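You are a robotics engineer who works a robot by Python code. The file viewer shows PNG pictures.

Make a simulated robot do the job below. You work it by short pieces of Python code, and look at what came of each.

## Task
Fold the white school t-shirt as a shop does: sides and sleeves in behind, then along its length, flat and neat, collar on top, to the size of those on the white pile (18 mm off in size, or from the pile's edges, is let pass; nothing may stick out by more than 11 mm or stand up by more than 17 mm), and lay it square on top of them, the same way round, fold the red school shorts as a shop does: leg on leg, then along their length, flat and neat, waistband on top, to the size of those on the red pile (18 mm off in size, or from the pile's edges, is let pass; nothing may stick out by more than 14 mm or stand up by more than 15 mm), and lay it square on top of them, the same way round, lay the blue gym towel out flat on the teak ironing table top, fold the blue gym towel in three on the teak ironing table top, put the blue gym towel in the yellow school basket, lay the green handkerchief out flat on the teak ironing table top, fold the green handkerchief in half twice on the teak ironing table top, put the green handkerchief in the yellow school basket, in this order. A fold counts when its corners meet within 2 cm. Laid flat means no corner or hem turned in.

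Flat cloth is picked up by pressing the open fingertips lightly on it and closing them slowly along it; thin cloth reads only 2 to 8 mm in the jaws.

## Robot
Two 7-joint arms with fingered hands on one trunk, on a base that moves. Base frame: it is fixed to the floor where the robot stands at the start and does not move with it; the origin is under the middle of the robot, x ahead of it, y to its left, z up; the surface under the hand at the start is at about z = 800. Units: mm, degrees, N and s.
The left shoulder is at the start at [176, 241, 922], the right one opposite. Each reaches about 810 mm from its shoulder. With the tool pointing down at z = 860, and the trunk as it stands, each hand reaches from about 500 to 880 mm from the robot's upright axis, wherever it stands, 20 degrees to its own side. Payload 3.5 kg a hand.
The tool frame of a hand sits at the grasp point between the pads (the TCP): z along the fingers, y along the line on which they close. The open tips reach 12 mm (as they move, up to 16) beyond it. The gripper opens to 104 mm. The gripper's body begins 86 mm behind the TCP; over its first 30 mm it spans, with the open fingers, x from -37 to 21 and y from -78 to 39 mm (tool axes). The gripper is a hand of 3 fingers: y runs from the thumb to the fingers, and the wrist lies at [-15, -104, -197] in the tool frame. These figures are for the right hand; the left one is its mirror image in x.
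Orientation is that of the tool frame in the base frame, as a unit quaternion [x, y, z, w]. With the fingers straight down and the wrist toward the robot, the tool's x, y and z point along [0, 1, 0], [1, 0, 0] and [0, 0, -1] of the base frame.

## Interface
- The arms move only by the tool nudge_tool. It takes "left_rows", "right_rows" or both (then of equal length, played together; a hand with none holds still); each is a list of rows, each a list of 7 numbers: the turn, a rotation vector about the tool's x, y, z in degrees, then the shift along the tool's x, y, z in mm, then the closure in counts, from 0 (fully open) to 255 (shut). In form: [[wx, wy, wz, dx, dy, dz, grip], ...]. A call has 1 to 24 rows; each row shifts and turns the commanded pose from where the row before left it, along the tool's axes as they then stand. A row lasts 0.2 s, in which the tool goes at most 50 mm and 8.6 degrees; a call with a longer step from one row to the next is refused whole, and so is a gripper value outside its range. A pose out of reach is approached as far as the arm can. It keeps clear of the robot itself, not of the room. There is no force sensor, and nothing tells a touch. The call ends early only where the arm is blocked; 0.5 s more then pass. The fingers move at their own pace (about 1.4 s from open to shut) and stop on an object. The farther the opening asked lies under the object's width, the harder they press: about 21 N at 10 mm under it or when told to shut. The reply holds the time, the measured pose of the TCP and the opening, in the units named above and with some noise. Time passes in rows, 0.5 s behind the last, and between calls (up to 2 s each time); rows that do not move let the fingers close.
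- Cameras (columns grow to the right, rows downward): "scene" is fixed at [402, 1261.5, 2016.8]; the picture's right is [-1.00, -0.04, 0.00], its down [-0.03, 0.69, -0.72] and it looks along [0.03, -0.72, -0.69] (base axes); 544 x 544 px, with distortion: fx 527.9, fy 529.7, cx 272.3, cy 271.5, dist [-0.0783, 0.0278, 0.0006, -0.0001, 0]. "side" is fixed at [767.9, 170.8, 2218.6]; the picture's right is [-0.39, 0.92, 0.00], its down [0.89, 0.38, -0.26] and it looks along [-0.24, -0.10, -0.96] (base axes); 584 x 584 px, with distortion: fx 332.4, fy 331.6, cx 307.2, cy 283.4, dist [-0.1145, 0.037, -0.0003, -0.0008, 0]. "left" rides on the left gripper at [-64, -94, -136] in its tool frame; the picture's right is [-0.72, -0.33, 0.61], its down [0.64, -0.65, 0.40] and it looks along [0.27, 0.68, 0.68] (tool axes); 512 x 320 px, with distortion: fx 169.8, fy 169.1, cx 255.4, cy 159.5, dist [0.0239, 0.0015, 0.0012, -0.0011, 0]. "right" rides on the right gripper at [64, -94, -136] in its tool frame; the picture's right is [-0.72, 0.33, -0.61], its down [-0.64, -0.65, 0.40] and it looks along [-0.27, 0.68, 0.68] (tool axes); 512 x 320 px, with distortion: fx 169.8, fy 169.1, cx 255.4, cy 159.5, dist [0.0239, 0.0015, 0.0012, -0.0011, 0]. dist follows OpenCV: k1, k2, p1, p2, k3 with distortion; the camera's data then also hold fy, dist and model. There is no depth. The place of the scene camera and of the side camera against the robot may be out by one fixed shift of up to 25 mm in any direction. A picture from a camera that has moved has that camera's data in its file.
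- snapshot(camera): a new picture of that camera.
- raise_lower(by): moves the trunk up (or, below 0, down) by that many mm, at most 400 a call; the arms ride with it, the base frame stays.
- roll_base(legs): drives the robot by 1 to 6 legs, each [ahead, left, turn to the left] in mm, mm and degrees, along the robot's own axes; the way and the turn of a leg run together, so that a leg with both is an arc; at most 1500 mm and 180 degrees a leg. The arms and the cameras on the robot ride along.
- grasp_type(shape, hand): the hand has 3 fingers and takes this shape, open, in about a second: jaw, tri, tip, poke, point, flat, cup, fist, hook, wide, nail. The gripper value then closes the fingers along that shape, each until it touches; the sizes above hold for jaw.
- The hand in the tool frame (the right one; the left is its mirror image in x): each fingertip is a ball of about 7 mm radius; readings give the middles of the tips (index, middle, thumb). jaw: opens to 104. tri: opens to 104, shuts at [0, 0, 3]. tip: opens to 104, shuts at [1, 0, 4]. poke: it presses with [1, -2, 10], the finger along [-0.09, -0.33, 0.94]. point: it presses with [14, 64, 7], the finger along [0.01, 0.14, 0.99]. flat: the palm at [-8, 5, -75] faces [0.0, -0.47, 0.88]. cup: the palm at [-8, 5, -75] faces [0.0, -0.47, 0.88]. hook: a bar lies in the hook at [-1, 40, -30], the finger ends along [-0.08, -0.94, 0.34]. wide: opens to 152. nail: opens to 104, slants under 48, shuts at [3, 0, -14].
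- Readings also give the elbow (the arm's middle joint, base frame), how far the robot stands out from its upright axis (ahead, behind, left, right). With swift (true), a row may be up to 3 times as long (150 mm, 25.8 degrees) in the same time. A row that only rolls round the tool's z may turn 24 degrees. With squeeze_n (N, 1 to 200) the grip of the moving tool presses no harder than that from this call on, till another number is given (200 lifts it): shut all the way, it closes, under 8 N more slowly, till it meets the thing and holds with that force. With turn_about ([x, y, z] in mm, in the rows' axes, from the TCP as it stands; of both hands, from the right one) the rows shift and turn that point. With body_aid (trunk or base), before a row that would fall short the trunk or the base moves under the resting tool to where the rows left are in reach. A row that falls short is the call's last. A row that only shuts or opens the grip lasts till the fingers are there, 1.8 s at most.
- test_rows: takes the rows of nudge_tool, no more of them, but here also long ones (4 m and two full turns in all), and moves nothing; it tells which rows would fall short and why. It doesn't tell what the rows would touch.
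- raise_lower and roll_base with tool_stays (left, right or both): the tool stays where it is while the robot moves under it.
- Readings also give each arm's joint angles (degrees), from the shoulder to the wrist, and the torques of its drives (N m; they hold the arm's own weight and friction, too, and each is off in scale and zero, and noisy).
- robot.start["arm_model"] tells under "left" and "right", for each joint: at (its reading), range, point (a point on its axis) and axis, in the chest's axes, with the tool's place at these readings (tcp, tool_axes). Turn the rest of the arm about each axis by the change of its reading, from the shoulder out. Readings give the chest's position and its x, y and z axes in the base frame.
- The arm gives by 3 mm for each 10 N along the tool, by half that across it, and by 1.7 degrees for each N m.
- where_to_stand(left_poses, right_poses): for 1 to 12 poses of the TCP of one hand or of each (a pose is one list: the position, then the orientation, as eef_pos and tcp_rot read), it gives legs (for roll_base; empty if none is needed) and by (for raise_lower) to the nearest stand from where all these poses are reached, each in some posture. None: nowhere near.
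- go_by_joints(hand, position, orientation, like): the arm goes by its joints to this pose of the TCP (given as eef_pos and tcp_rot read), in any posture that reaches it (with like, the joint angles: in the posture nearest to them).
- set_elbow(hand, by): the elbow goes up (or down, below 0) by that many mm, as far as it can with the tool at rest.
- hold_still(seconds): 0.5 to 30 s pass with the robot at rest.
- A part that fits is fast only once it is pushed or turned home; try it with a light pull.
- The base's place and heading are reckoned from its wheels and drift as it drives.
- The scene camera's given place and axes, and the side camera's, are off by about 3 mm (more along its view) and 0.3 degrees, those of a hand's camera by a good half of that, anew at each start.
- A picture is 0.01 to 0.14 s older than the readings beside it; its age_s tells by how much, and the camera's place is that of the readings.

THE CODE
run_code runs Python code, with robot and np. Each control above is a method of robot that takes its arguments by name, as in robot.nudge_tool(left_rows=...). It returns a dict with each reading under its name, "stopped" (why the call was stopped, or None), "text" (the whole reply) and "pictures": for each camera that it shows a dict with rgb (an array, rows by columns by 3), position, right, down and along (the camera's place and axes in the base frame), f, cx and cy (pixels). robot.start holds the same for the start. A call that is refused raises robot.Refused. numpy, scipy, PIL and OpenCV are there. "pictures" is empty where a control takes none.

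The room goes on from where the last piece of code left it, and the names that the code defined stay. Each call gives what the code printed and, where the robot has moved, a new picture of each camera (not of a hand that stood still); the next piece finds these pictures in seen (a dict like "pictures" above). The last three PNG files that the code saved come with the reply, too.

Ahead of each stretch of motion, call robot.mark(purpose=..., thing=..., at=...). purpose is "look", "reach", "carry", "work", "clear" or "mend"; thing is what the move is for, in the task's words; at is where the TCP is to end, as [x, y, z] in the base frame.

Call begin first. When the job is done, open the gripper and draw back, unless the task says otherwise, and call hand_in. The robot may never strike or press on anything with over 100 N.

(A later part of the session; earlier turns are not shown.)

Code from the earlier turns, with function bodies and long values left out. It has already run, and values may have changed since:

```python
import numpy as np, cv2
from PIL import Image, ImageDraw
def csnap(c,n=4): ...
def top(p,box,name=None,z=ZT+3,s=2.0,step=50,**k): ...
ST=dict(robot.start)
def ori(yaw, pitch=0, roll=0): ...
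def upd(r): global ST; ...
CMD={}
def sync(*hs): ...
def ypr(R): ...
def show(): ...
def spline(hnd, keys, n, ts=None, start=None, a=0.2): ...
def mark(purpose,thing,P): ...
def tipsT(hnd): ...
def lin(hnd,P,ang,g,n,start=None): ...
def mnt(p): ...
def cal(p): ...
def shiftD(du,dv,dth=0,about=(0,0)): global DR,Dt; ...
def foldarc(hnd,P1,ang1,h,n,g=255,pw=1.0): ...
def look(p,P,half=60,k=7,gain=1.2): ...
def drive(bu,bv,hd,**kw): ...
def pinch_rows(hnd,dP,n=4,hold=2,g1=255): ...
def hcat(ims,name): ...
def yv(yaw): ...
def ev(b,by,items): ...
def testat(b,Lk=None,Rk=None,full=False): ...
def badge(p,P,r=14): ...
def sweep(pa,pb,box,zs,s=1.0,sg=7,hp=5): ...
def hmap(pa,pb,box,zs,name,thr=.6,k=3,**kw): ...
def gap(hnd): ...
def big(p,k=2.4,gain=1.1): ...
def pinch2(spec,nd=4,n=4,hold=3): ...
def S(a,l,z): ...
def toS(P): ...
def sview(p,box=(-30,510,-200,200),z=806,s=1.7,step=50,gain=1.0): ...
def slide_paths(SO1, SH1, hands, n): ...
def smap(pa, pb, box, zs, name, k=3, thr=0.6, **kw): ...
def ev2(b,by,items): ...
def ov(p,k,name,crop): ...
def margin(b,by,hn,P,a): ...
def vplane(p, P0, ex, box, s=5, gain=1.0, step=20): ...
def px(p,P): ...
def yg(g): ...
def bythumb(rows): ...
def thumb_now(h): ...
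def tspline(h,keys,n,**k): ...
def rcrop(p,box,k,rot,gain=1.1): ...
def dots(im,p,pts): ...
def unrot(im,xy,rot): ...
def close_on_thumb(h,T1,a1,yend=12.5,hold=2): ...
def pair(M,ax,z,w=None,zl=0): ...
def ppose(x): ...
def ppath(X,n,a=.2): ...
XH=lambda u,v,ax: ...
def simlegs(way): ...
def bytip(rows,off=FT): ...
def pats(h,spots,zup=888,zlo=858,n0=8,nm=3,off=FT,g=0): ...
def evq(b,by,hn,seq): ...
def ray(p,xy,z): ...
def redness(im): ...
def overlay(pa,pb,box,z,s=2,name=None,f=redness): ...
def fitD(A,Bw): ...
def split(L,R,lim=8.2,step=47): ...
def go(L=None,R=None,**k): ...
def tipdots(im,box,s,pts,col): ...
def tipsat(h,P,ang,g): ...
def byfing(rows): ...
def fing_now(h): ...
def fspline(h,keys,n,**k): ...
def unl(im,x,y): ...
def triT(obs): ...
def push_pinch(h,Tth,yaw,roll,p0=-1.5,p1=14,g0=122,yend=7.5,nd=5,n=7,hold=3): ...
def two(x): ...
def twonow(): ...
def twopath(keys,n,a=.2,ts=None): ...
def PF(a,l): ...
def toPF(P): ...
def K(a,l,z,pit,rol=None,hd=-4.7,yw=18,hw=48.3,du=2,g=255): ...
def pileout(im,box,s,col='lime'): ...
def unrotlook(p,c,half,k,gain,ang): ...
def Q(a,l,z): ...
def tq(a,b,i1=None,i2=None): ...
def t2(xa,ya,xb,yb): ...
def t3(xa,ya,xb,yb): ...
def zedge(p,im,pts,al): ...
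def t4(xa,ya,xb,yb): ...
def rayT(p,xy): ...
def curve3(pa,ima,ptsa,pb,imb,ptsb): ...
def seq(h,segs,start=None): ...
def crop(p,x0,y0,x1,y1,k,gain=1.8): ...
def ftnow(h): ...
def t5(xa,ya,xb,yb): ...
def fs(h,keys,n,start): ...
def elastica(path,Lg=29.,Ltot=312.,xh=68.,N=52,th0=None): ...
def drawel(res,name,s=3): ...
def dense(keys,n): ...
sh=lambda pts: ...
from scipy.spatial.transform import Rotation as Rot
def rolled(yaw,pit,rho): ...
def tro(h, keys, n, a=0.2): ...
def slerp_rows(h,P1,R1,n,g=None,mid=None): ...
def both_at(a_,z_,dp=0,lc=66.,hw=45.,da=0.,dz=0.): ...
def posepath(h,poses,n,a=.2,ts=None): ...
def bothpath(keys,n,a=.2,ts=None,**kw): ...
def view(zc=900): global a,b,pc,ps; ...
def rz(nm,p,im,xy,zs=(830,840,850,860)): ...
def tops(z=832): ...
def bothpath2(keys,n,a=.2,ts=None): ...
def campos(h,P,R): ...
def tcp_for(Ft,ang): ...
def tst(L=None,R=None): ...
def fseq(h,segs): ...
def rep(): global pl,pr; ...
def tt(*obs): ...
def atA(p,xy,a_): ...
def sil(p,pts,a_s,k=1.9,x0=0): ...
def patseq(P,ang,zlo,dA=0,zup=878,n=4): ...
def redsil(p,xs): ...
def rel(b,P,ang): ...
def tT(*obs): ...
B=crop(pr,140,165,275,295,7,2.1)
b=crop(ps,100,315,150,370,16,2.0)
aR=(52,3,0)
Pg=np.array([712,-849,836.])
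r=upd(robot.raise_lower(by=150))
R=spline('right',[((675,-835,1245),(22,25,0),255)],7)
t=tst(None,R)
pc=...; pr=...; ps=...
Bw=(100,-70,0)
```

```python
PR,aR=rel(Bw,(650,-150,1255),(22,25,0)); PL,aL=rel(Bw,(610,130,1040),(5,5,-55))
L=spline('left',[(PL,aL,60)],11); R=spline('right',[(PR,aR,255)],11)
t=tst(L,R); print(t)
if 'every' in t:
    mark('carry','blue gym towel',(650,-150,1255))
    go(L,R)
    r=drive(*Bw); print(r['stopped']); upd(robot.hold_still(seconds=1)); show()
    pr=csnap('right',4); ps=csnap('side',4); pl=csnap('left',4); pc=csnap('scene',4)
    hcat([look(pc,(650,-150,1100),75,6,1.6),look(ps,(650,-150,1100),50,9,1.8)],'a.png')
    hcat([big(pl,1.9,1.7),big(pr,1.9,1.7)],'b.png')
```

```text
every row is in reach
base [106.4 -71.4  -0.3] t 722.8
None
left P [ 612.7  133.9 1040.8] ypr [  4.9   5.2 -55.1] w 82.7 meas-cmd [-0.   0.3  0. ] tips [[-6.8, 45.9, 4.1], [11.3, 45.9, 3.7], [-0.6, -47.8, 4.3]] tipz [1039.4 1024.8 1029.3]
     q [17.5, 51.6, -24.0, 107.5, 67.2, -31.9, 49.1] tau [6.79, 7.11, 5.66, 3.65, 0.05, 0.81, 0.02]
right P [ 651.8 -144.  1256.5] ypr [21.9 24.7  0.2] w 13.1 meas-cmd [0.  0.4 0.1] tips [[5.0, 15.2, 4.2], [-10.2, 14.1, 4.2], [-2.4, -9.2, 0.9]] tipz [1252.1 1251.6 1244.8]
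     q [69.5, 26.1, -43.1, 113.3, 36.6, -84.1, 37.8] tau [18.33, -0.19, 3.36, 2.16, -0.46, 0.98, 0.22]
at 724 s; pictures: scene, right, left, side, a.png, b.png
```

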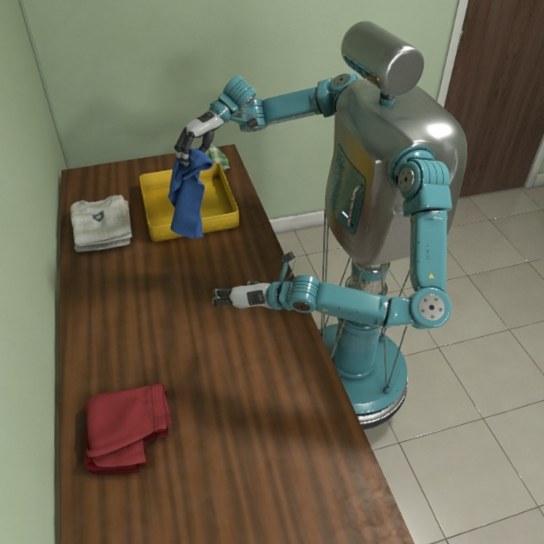

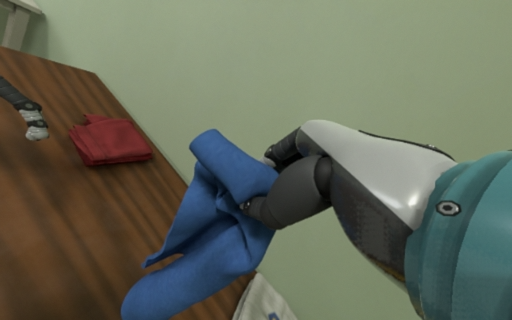

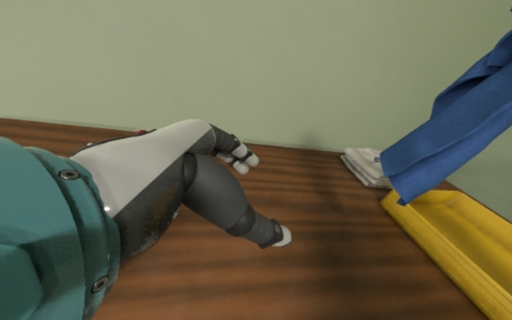

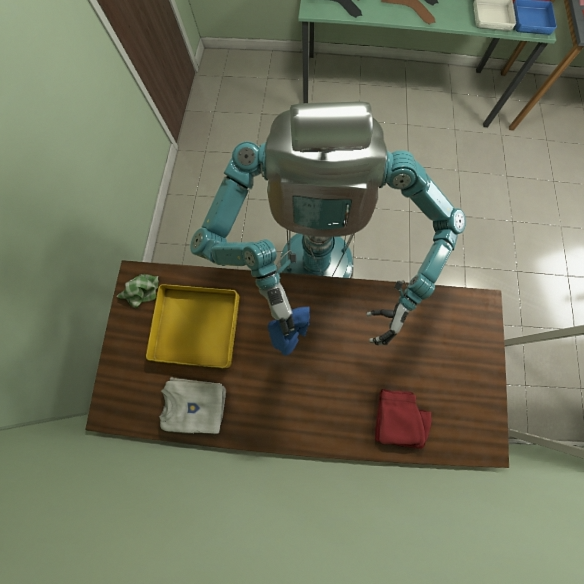

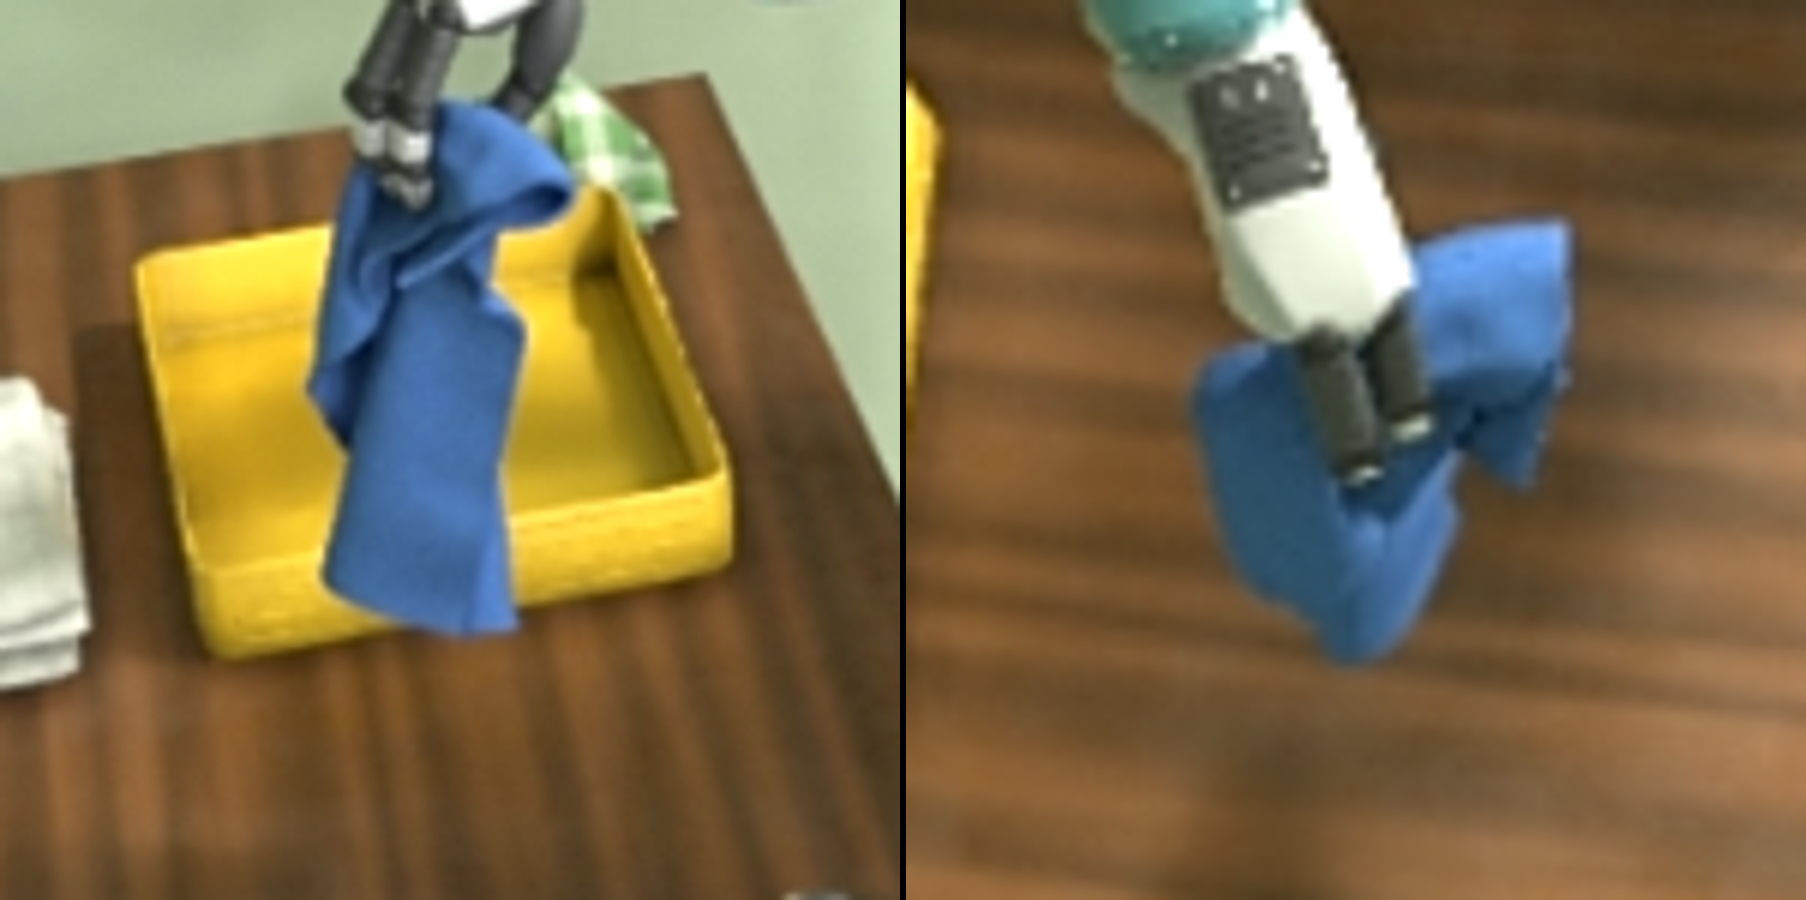

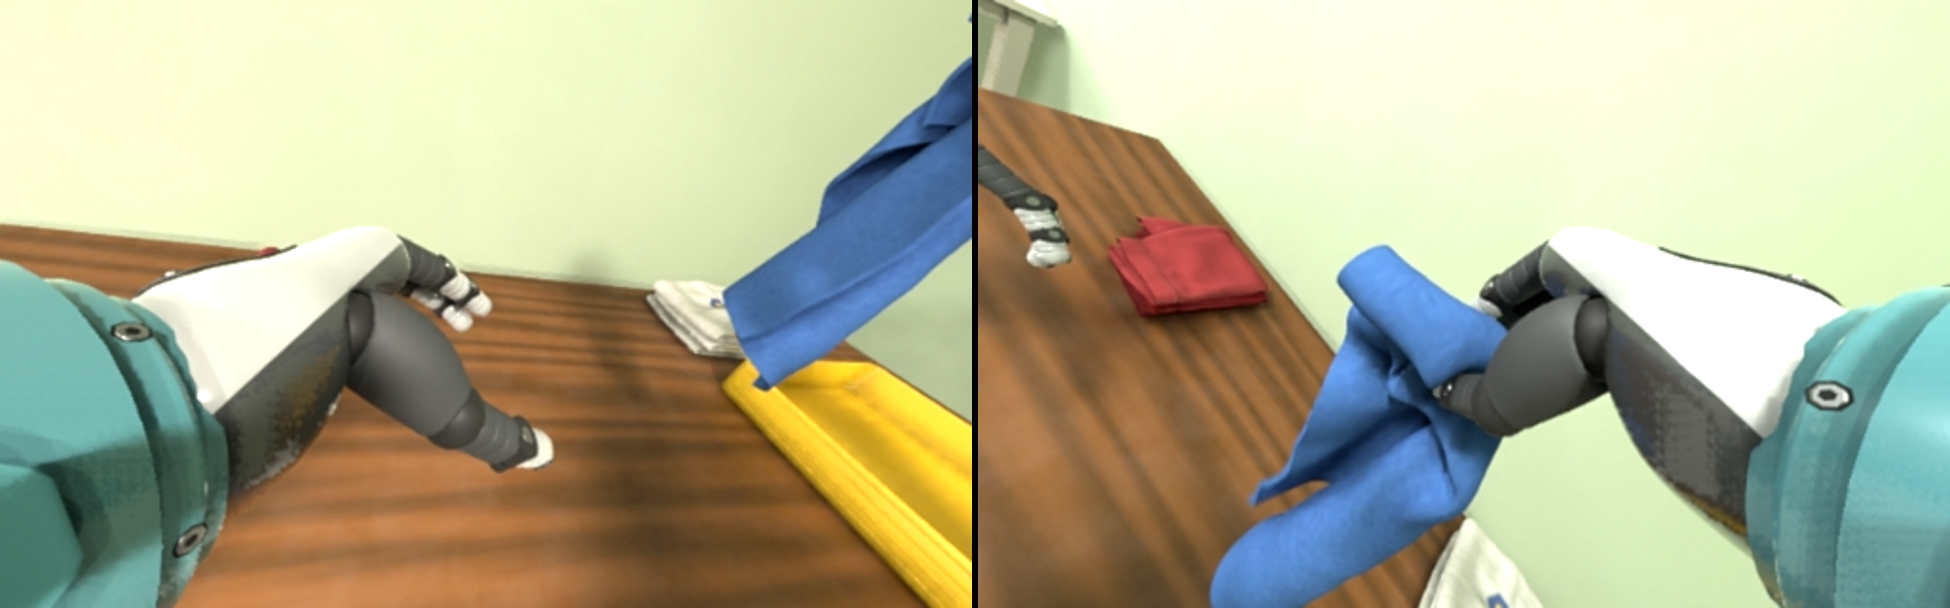

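```python
pr=csnap('right',8); ps=csnap('side',8); pl=csnap('left',8); pc=csnap('scene',10)
A=crop(pl,370,20,512,220,5,2.3); a=crop(pc,158,140,222,245,9,1.8); B=crop(pr,110,120,290,320,4,2.2)
hcat([A,a,B],'a.png')
bx=(760,1130,150,500)
i1=top(pr,bx,None,z=800.5,s=1.6,gain=1.6); i2=top(ps,bx,None,z=800.5,s=1.6,gain=1.6)
bx=(430,1130,-560,-250)
i3=top(pl,bx,None,z=800.5,s=1.2,gain=1.6); i4=top(ps,bx,None,z=800.5,s=1.2,gain=1.6)
hcat([i1,i2,i3,i4],'b.png')
print('right tip',tT((pc,crop(pc,0,0,544,544,1,1),184.5,162)) if False else '')
c=crop(pc,160,95,260,175,9,1.5); d=ImageDraw.Draw(c)
for T in tipsT('right'):
    x,y=px(pc,T); x=(x+.5-160)*9; y=(y+.5-95)*9; d.ellipse([x-5,y-5,x+5,y+5],outline='red')
c2=crop(pc,200,270,280,330,9,1.5); d=ImageDraw.Draw(c2)
for T in tipsT('left'):
    x,y=px(pc,T); x=(x+.5-200)*9; y=(y+.5-270)*9; d.ellipse([x-5,y-5,x+5,y+5],outline='red')
c3=crop(ps,355,295,415,355,6,1.5); d=ImageDraw.Draw(c3)
for T in tipsT('left'):
    x,y=px(ps,T); x=(x+.5-355)*6; y=(y+.5-295)*6; d.ellipse([x-4,y-4,x+4,y+4],outline='red')
hcat([c,c2,c3],'c.png')
```

```text
(picture shrunk)
right tip 
(picture shrunk)
at 726 s; pictures: a.png, b.png, c.png
```

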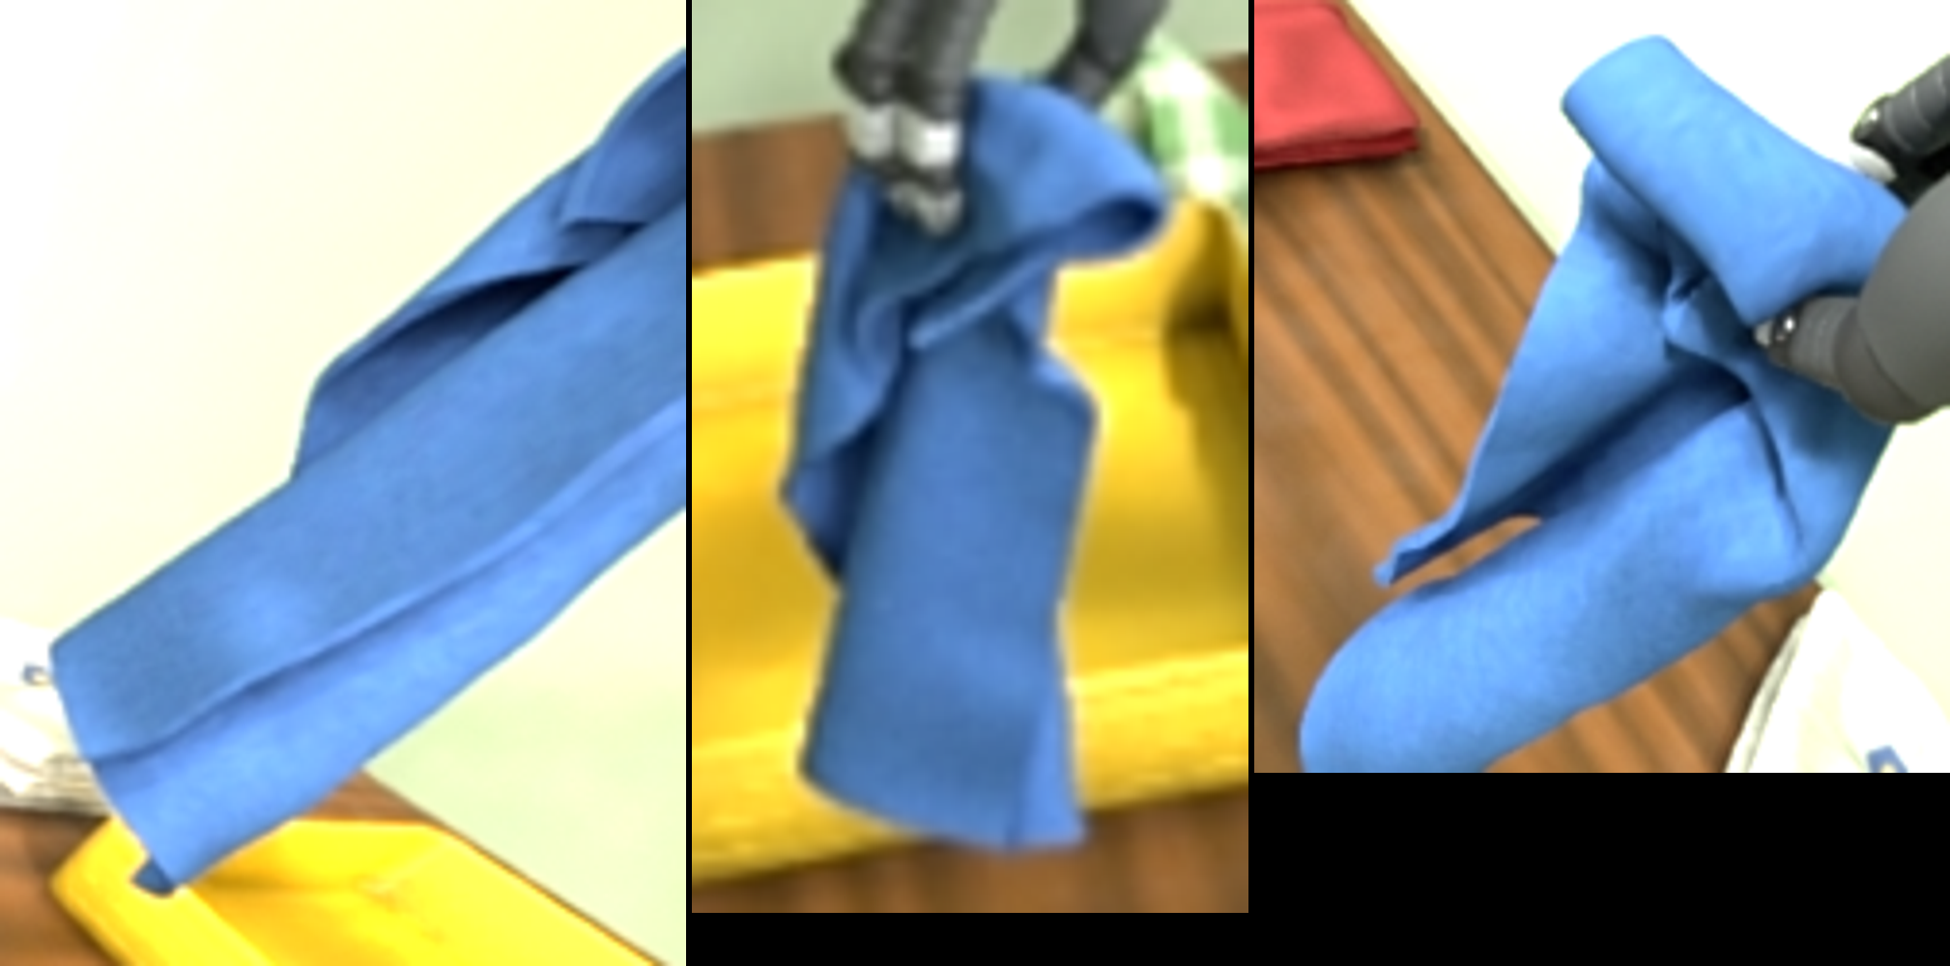

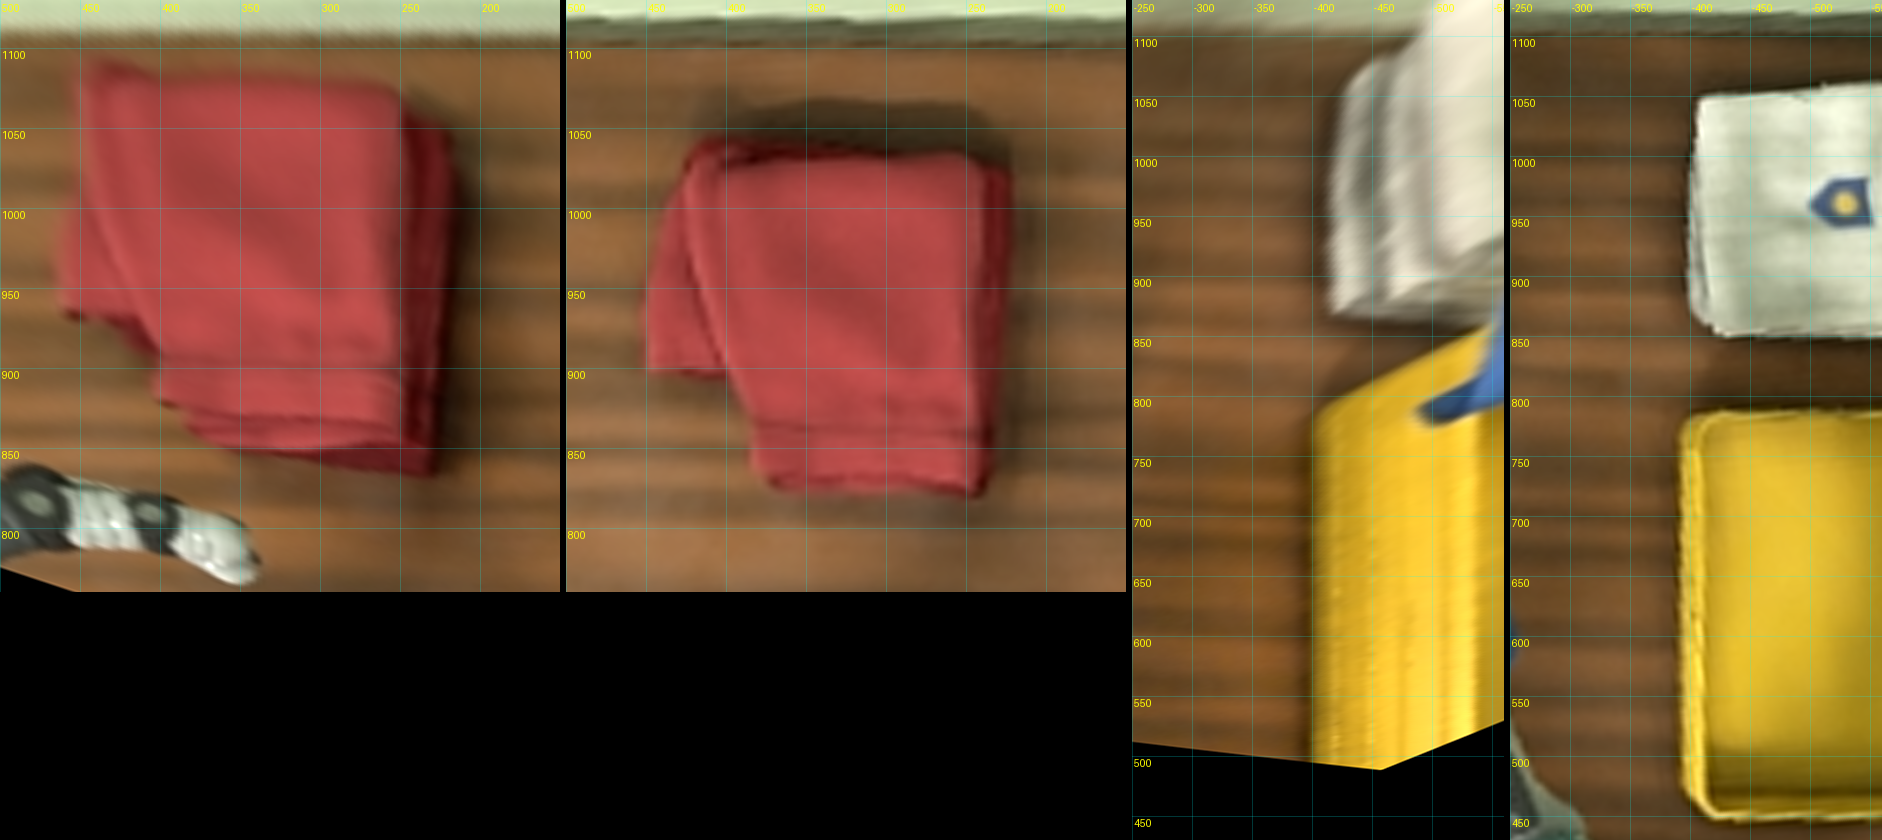

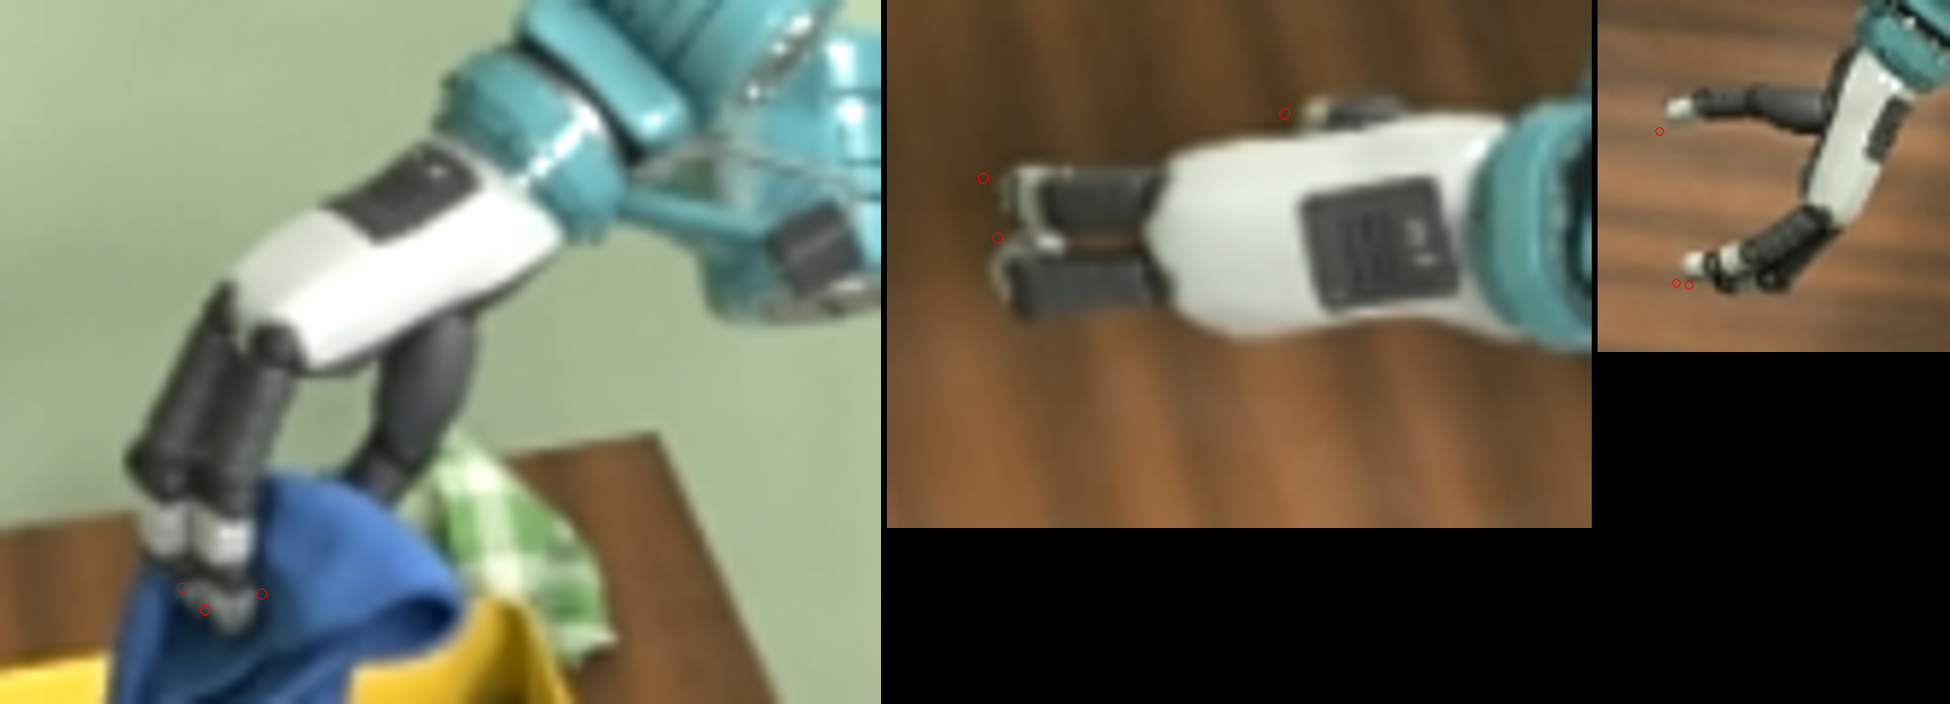

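```python
shiftD(-12,6)
pr=csnap('right',10); ps=csnap('side',8); pl=csnap('left',12); pc=csnap('scene',12)
A=crop(pl,372,140,442,215,10,2.1); a=crop(pc,165,200,212,245,13,1.8); B=crop(pr,135,225,190,285,10,2.1)
hcat([A,a,B],'a.png')
```

```text
at 726 s; pictures: a.png
```

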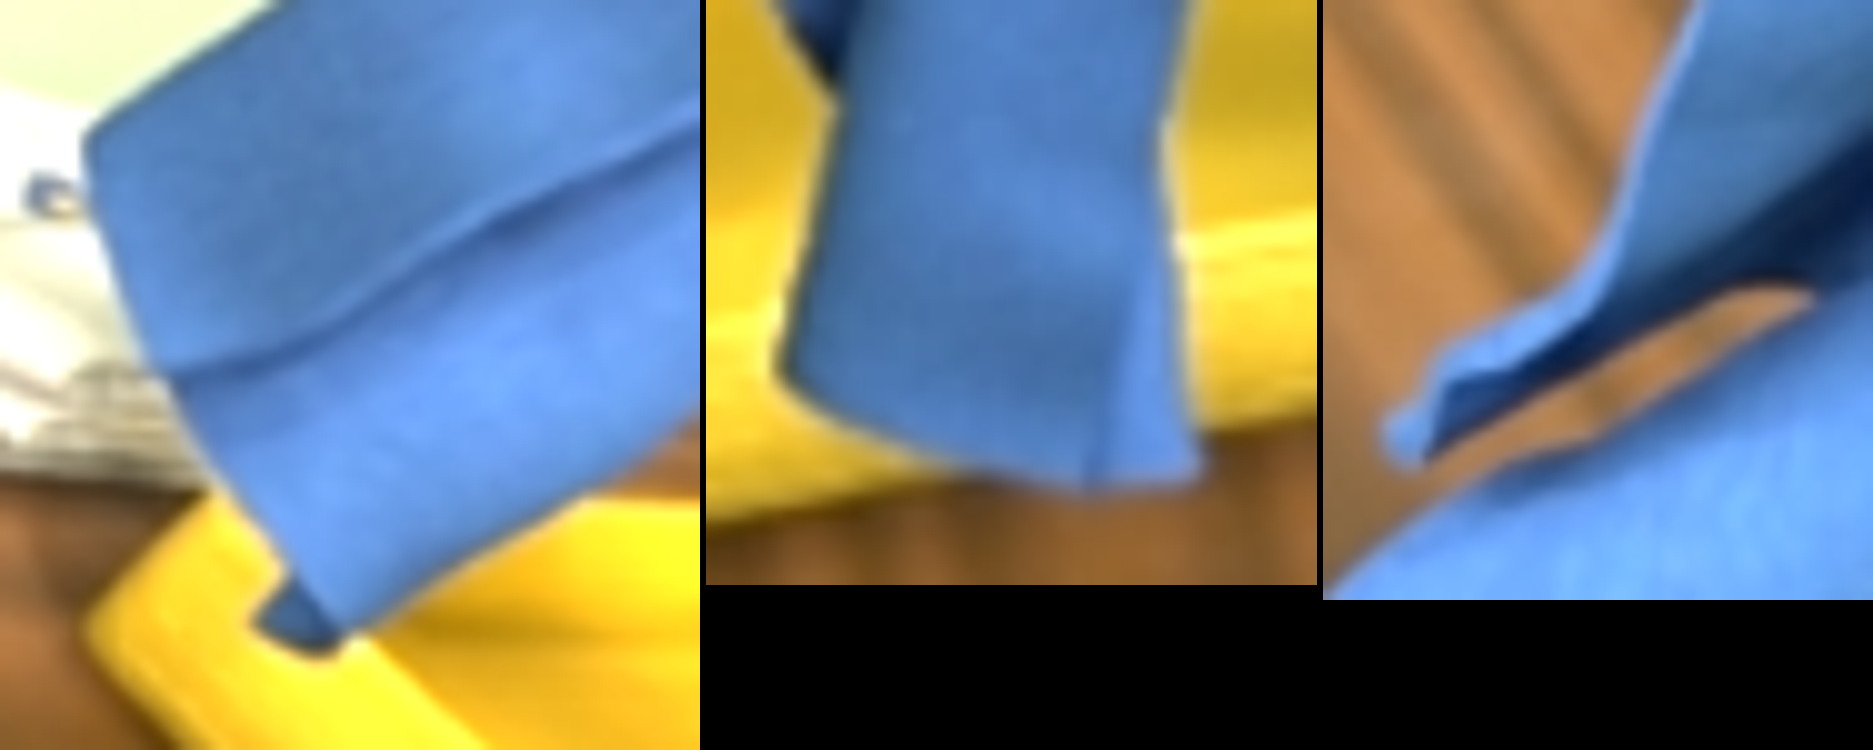

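```python
print('near bottom L+S',tT((pl,A,340,635),(pc,a,1203-706,470)))
print('near bottom L+R',tT((pl,A,340,635),(pr,B,1390-1323,440)))
print('flap tip L+R',tT((pl,A,255,622),(pr,B,1425-1323,462)), tT((pl,A,255,622),(pr,B,1390-1323,440)))
print('flap low L+R',tT((pl,A,325,657),(pr,B,1410-1323,465)))
print('step L+S',tT((pl,A,165,372),(pc,a,1095-706,490)))
print('far L+S',tT((pl,A,85,140),(pc,a,780-706,375)))
print('S+R',tT((pc,a,1203-706,470),(pr,B,1390-1323,440)), tT((pc,a,1095-706,490),(pr,B,1390-1323,440)))
for nm,p in (('l',pl),('r',pr),('sc',pc)): print(nm,np.round(rayT(p,(256,160))[0]))
def epi(p1,im1,xy,p2,im2,col='red',rng=(100,2500)):
    o,d=rayT(p1,unl(im1,*xy)); x0,y0,k=im2.info['map']; dr=ImageDraw.Draw(im2); pts=[]
    for t in np.geomspace(*rng,200):
        P=np.array(o)+t*np.array(d)/np.linalg.norm(d); x,y=px(p2,P); pts.append(((x+.5-x0)*k,(y+.5-y0)*k))
    dr.line([q for q in pts if -500<q[0]<1500 and -500<q[1]<1500],fill=col)
A2=crop(pl,372,140,442,215,10,2.1); a2=crop(pc,165,200,212,245,13,1.8); B2=crop(pr,110,215,200,320,7,2.1)
for xy,col in (((340,635),'red'),((255,622),'lime'),((165,372),'white'),((85,140),'magenta')):
    epi(pl,A,xy,pc,a2,col,(200,700)); epi(pl,A,xy,pr,B2,col,(250,700))
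hcat([a2,B2],'a.png')
```

```text
near bottom L+S ([629.6, -158.2, 985.3], [0.5, 0.5])
near bottom L+R ([635.8, -122.6, 1013.5], [22.6, 22.6])
flap tip L+R ([646.2, -128.4, 1001.2], [21.1, 21.1]) ([643.1, -122.2, 1004.3], [20.6, 20.6])
flap low L+R ([637.9, -127.3, 1007.2], [23.9, 23.9])
step L+S ([659.0, -116.1, 1020.4], [0.9, 0.9])
far L+S ([723.7, -159.9, 1029.7], [2.5, 2.5])
S+R ([643.3, -116.1, 1027.6], [10.2, 10.2]) ([659.3, -119.7, 1016.7], [0.4, 0.4])
l [ 488.  195. 1166.]
r [ 485. -133. 1342.]
sc [ 772. 1083. 2014.]
at 726 s; pictures: a.png
```

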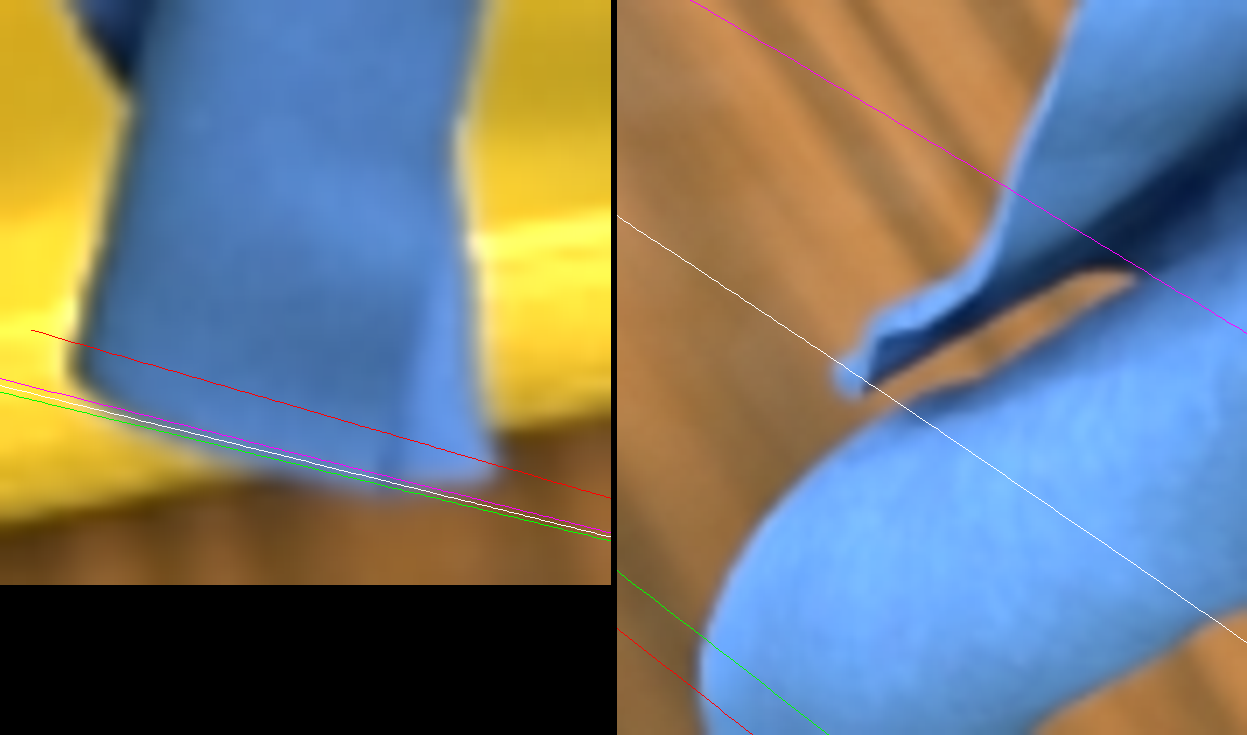

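```python
PRn=np.array([650,-70,1280.]); aRn=(2,25,0)
C1=PRn+Rot.from_euler('z',-20,degrees=True).as_matrix()@(np.array([659,-118,1018.])-CMD['right'][0]); print(C1)
aL=(47,0,-85); zl=ori(*aL)[:,2]
L=spline('left',[(C1-70*zl+[0,0,22],aL,165)],11); R=spline('right',[(PRn,aRn,255)],9); R+=[R[-1]]*2
t=tst(L,R); print(t, L[-1][0])
if 'every' in t:
    mark('reach','blue gym towel',L[-1][0])
    go(L,R); upd(robot.hold_still(seconds=1)); show(); print(ST['left_elbow'])
    pr=csnap('right',6); ps=csnap('side',4); pl=csnap('left',6); pc=csnap('scene',8)
    A=crop(pl,200,60,400,240,4,2.0); a=look(pc,C1,35,9,1.8); B=crop(pr,90,160,230,320,4,2.1)
    hcat([A,a,B],'a.png')
```

```text
[ 675.0269015   -57.34882514 1041.6       ]
every row is in reach [ 624.02695391   -9.79060461 1069.70090199]
left P [ 623.7   -9.5 1070.3] ypr [ 47.2  -0.2 -84.8] w 36.8 meas-cmd [-0.4  0.3  0.6] tips [[-6.1, 24.9, 4.2], [10.8, 26.2, 4.2], [0.0, -27.7, 2.1]] tipz [1069.  1052.2 1063.1]
     q [6.8, 6.6, -30.8, 109.4, -44.5, -35.4, 135.5] tau [5.74, -1.19, 1.37, 5.35, -0.45, 0.64, -0.03]
right P [ 650.6  -69.5 1281.5] ypr [ 2.1 25.2  0.2] w 11.3 meas-cmd [0.6 0.5 1.5] tips [[6.0, 13.0, 4.5], [-12.3, 12.8, 3.6], [-3.7, -9.4, 0.0]] tipz [1276.  1276.7 1270.5]
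     q [83.2, 9.3, -57.8, 101.2, 21.4, -100.4, 59.7] tau [19.5, -1.05, 3.53, 1.73, -0.67, 0.6, 0.22]
[112.3, 245.7, 1009.8]
(picture shrunk)
at 731 s; pictures: scene, right, left, side, a.png
```

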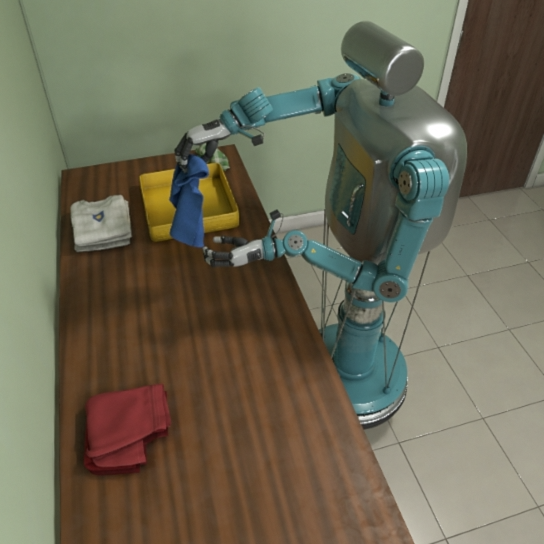

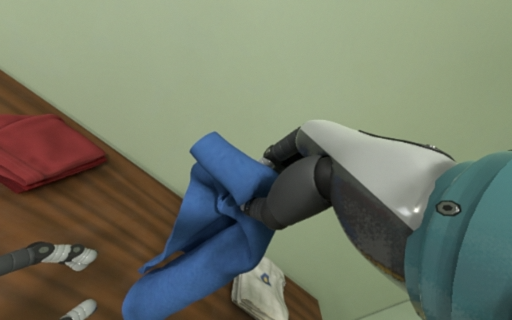

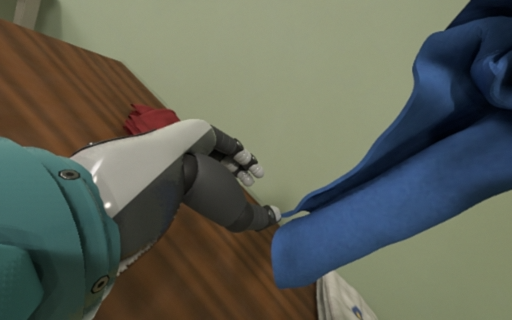

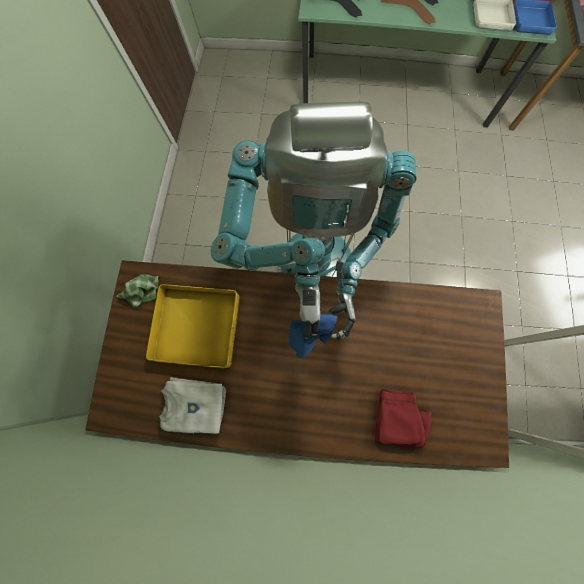

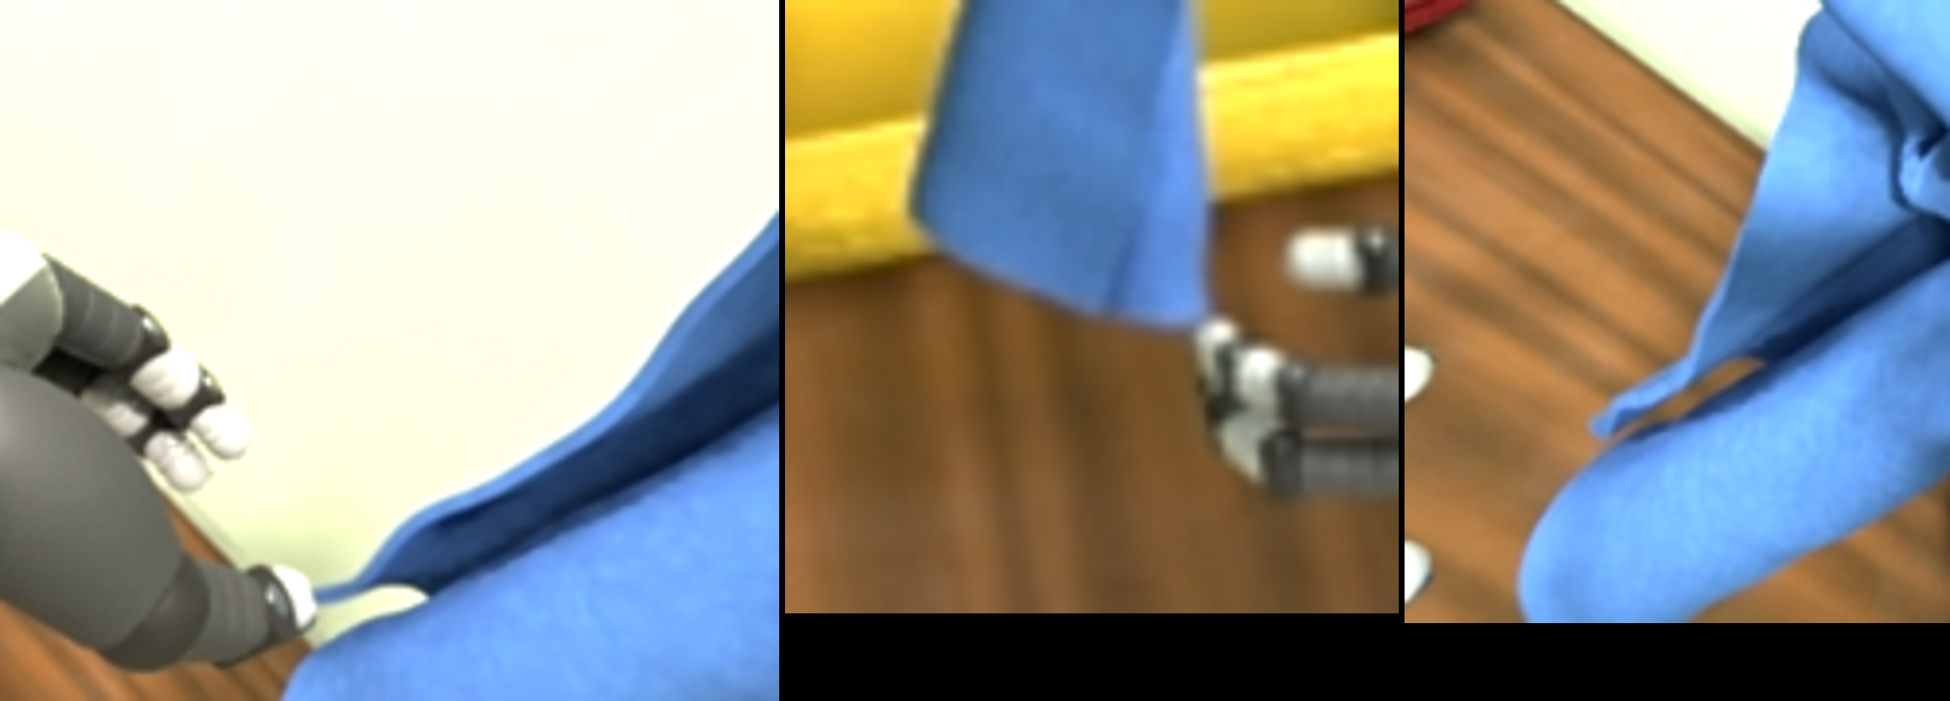

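```python
s_=1950/(800+630+560+12)
def U(x,y,x0): return ((x/s_-x0),y/s_)
c_r=U(1594,428,1442); c_s=U(1103,315,806)
print('corner R+S',tT((pr,B,*c_r),(pc,a,*c_s)))
print('corner R+L',tT((pr,B,*c_r),(pl,A,*U(300,603,0))))
print('bend R+L',tT((pr,B,*U(1620,397,1442)),(pl,A,*U(410,522,0))))
print('tube bottom',tT((pc,a,*U(1205,318,806)),(pl,crop(pl,0,0,512,320,1,1),278,288)))
print('far bottom',tT((pc,a,*U(912,215,806)),(pl,A,*U(428,598,0))))
Pl,Rl=CMD['left']
def toTool(h,P): Pm,Rm=CMD[h]; return (Rm.T@(np.array(P)-Pm)).round(1)
P=tT((pr,B,*c_r),(pc,a,*c_s))[0]; print(toTool('left',P))
B2=crop(pr,60,210,200,320,7,2.1); d=ImageDraw.Draw(B2)
for T in tipsT('left'):
    x,y=px(pr,T); x=(x+.5-60)*7; y=(y+.5-210)*7; d.ellipse([x-5,y-5,x+5,y+5],outline='red')
a2=look(pc,C1,35,11,1.8); x0,y0,k=a2.info['map']; d=ImageDraw.Draw(a2)
for T in tipsT('left'):
    x,y=px(pc,T); x=(x+.5-x0)*k; y=(y+.5-y0)*k; d.ellipse([x-5,y-5,x+5,y+5],outline='red')
hcat([B2,a2],'a.png')
```

```text
corner R+S ([674.5, -56.5, 1040.3], [0.9, 0.9])
corner R+L ([674.4, -53.5, 1040.2], [2.7, 2.7])
bend R+L ([657.6, -48.9, 1093.2], [1.1, 1.1])
tube bottom ([637.6, -106.4, 991.4], [1.8, 1.8])
far bottom ([728.2, -98.4, 1058.2], [2.4, 2.4])
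[23.3  0.3 71.1]
at 731 s; pictures: a.png
```

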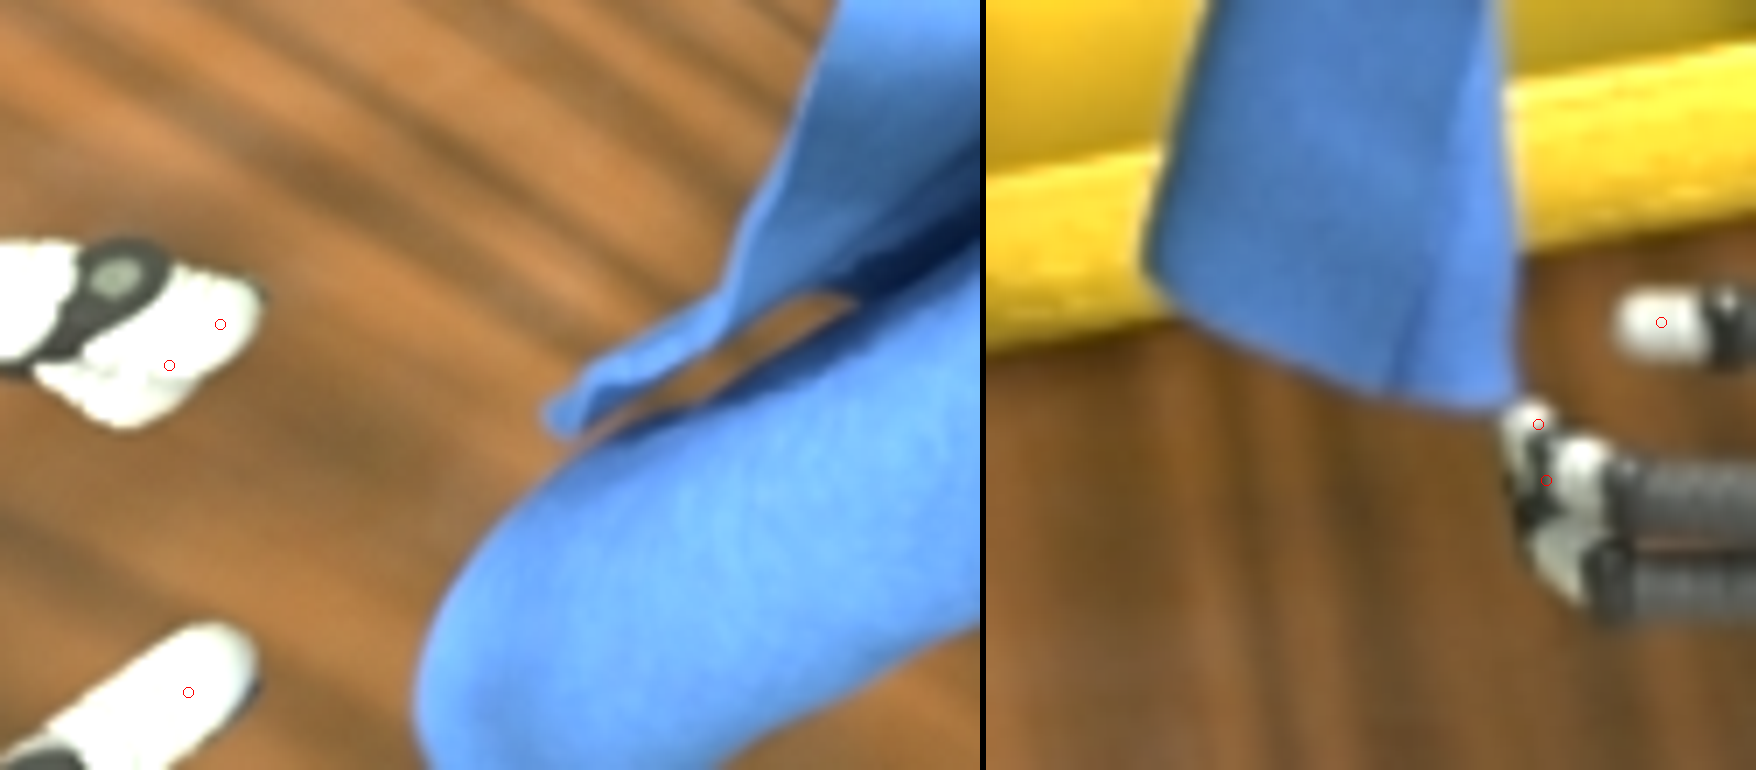

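```python
Pl,Rl=CMD['left']; aL=tuple(ypr(Rl))
P1=Pl+Rl@np.array([-2,7,81.]); P2=Pl+Rl@np.array([-2,2,81.])
L=spline('left',[(P1,aL,182)],6)+[(P1+(P2-P1)*t,Rl,g) for t,g in ((.3,210),(.7,240),(1,255),(1,255),(1,255),(1,255))]
t=tst(L,None); print(t)
if 'every' in t:
    mark('reach','blue gym towel',P2)
    go(L,None); show()
    pr=csnap('right',4); pl=csnap('left',4); pc=csnap('scene',6)
    A=crop(pl,200,90,380,260,4,2.0); a=look(pc,C1,32,9,1.8); B=crop(pr,90,190,220,320,4,2.1)
    hcat([A,a,B],'a.png')
```

```text
every row is in reach
left P [ 683.8  -62.8 1064.9] ypr [ 47.2  -0.2 -84.8] w 0.0 meas-cmd [-0.7  0.7  0.3] tips [[-6.0, 3.6, 4.7], [11.0, 4.0, 4.0], [0.1, -11.1, 4.1]] tipz [1063.4 1046.6 1057.4]
     q [19.5, -0.9, -34.6, 90.6, -51.8, -35.1, 144.5] tau [8.0, -3.08, 1.46, 5.64, -0.52, 0.48, -0.03]
right P [ 650.6  -69.5 1281.5] ypr [ 2.1 25.2  0.2] w 11.3 meas-cmd [0.6 0.5 1.5] tips [[6.0, 13.0, 4.5], [-12.3, 12.8, 3.6], [-3.7, -9.4, 0.0]] tipz [1276.  1276.7 1270.5]
     q [83.2, 9.3, -57.8, 101.2, 21.4, -100.4, 59.7] tau [19.26, -1.15, 3.61, 1.76, -0.66, 0.6, 0.22]
at 734 s; pictures: scene, left, side, a.png
```

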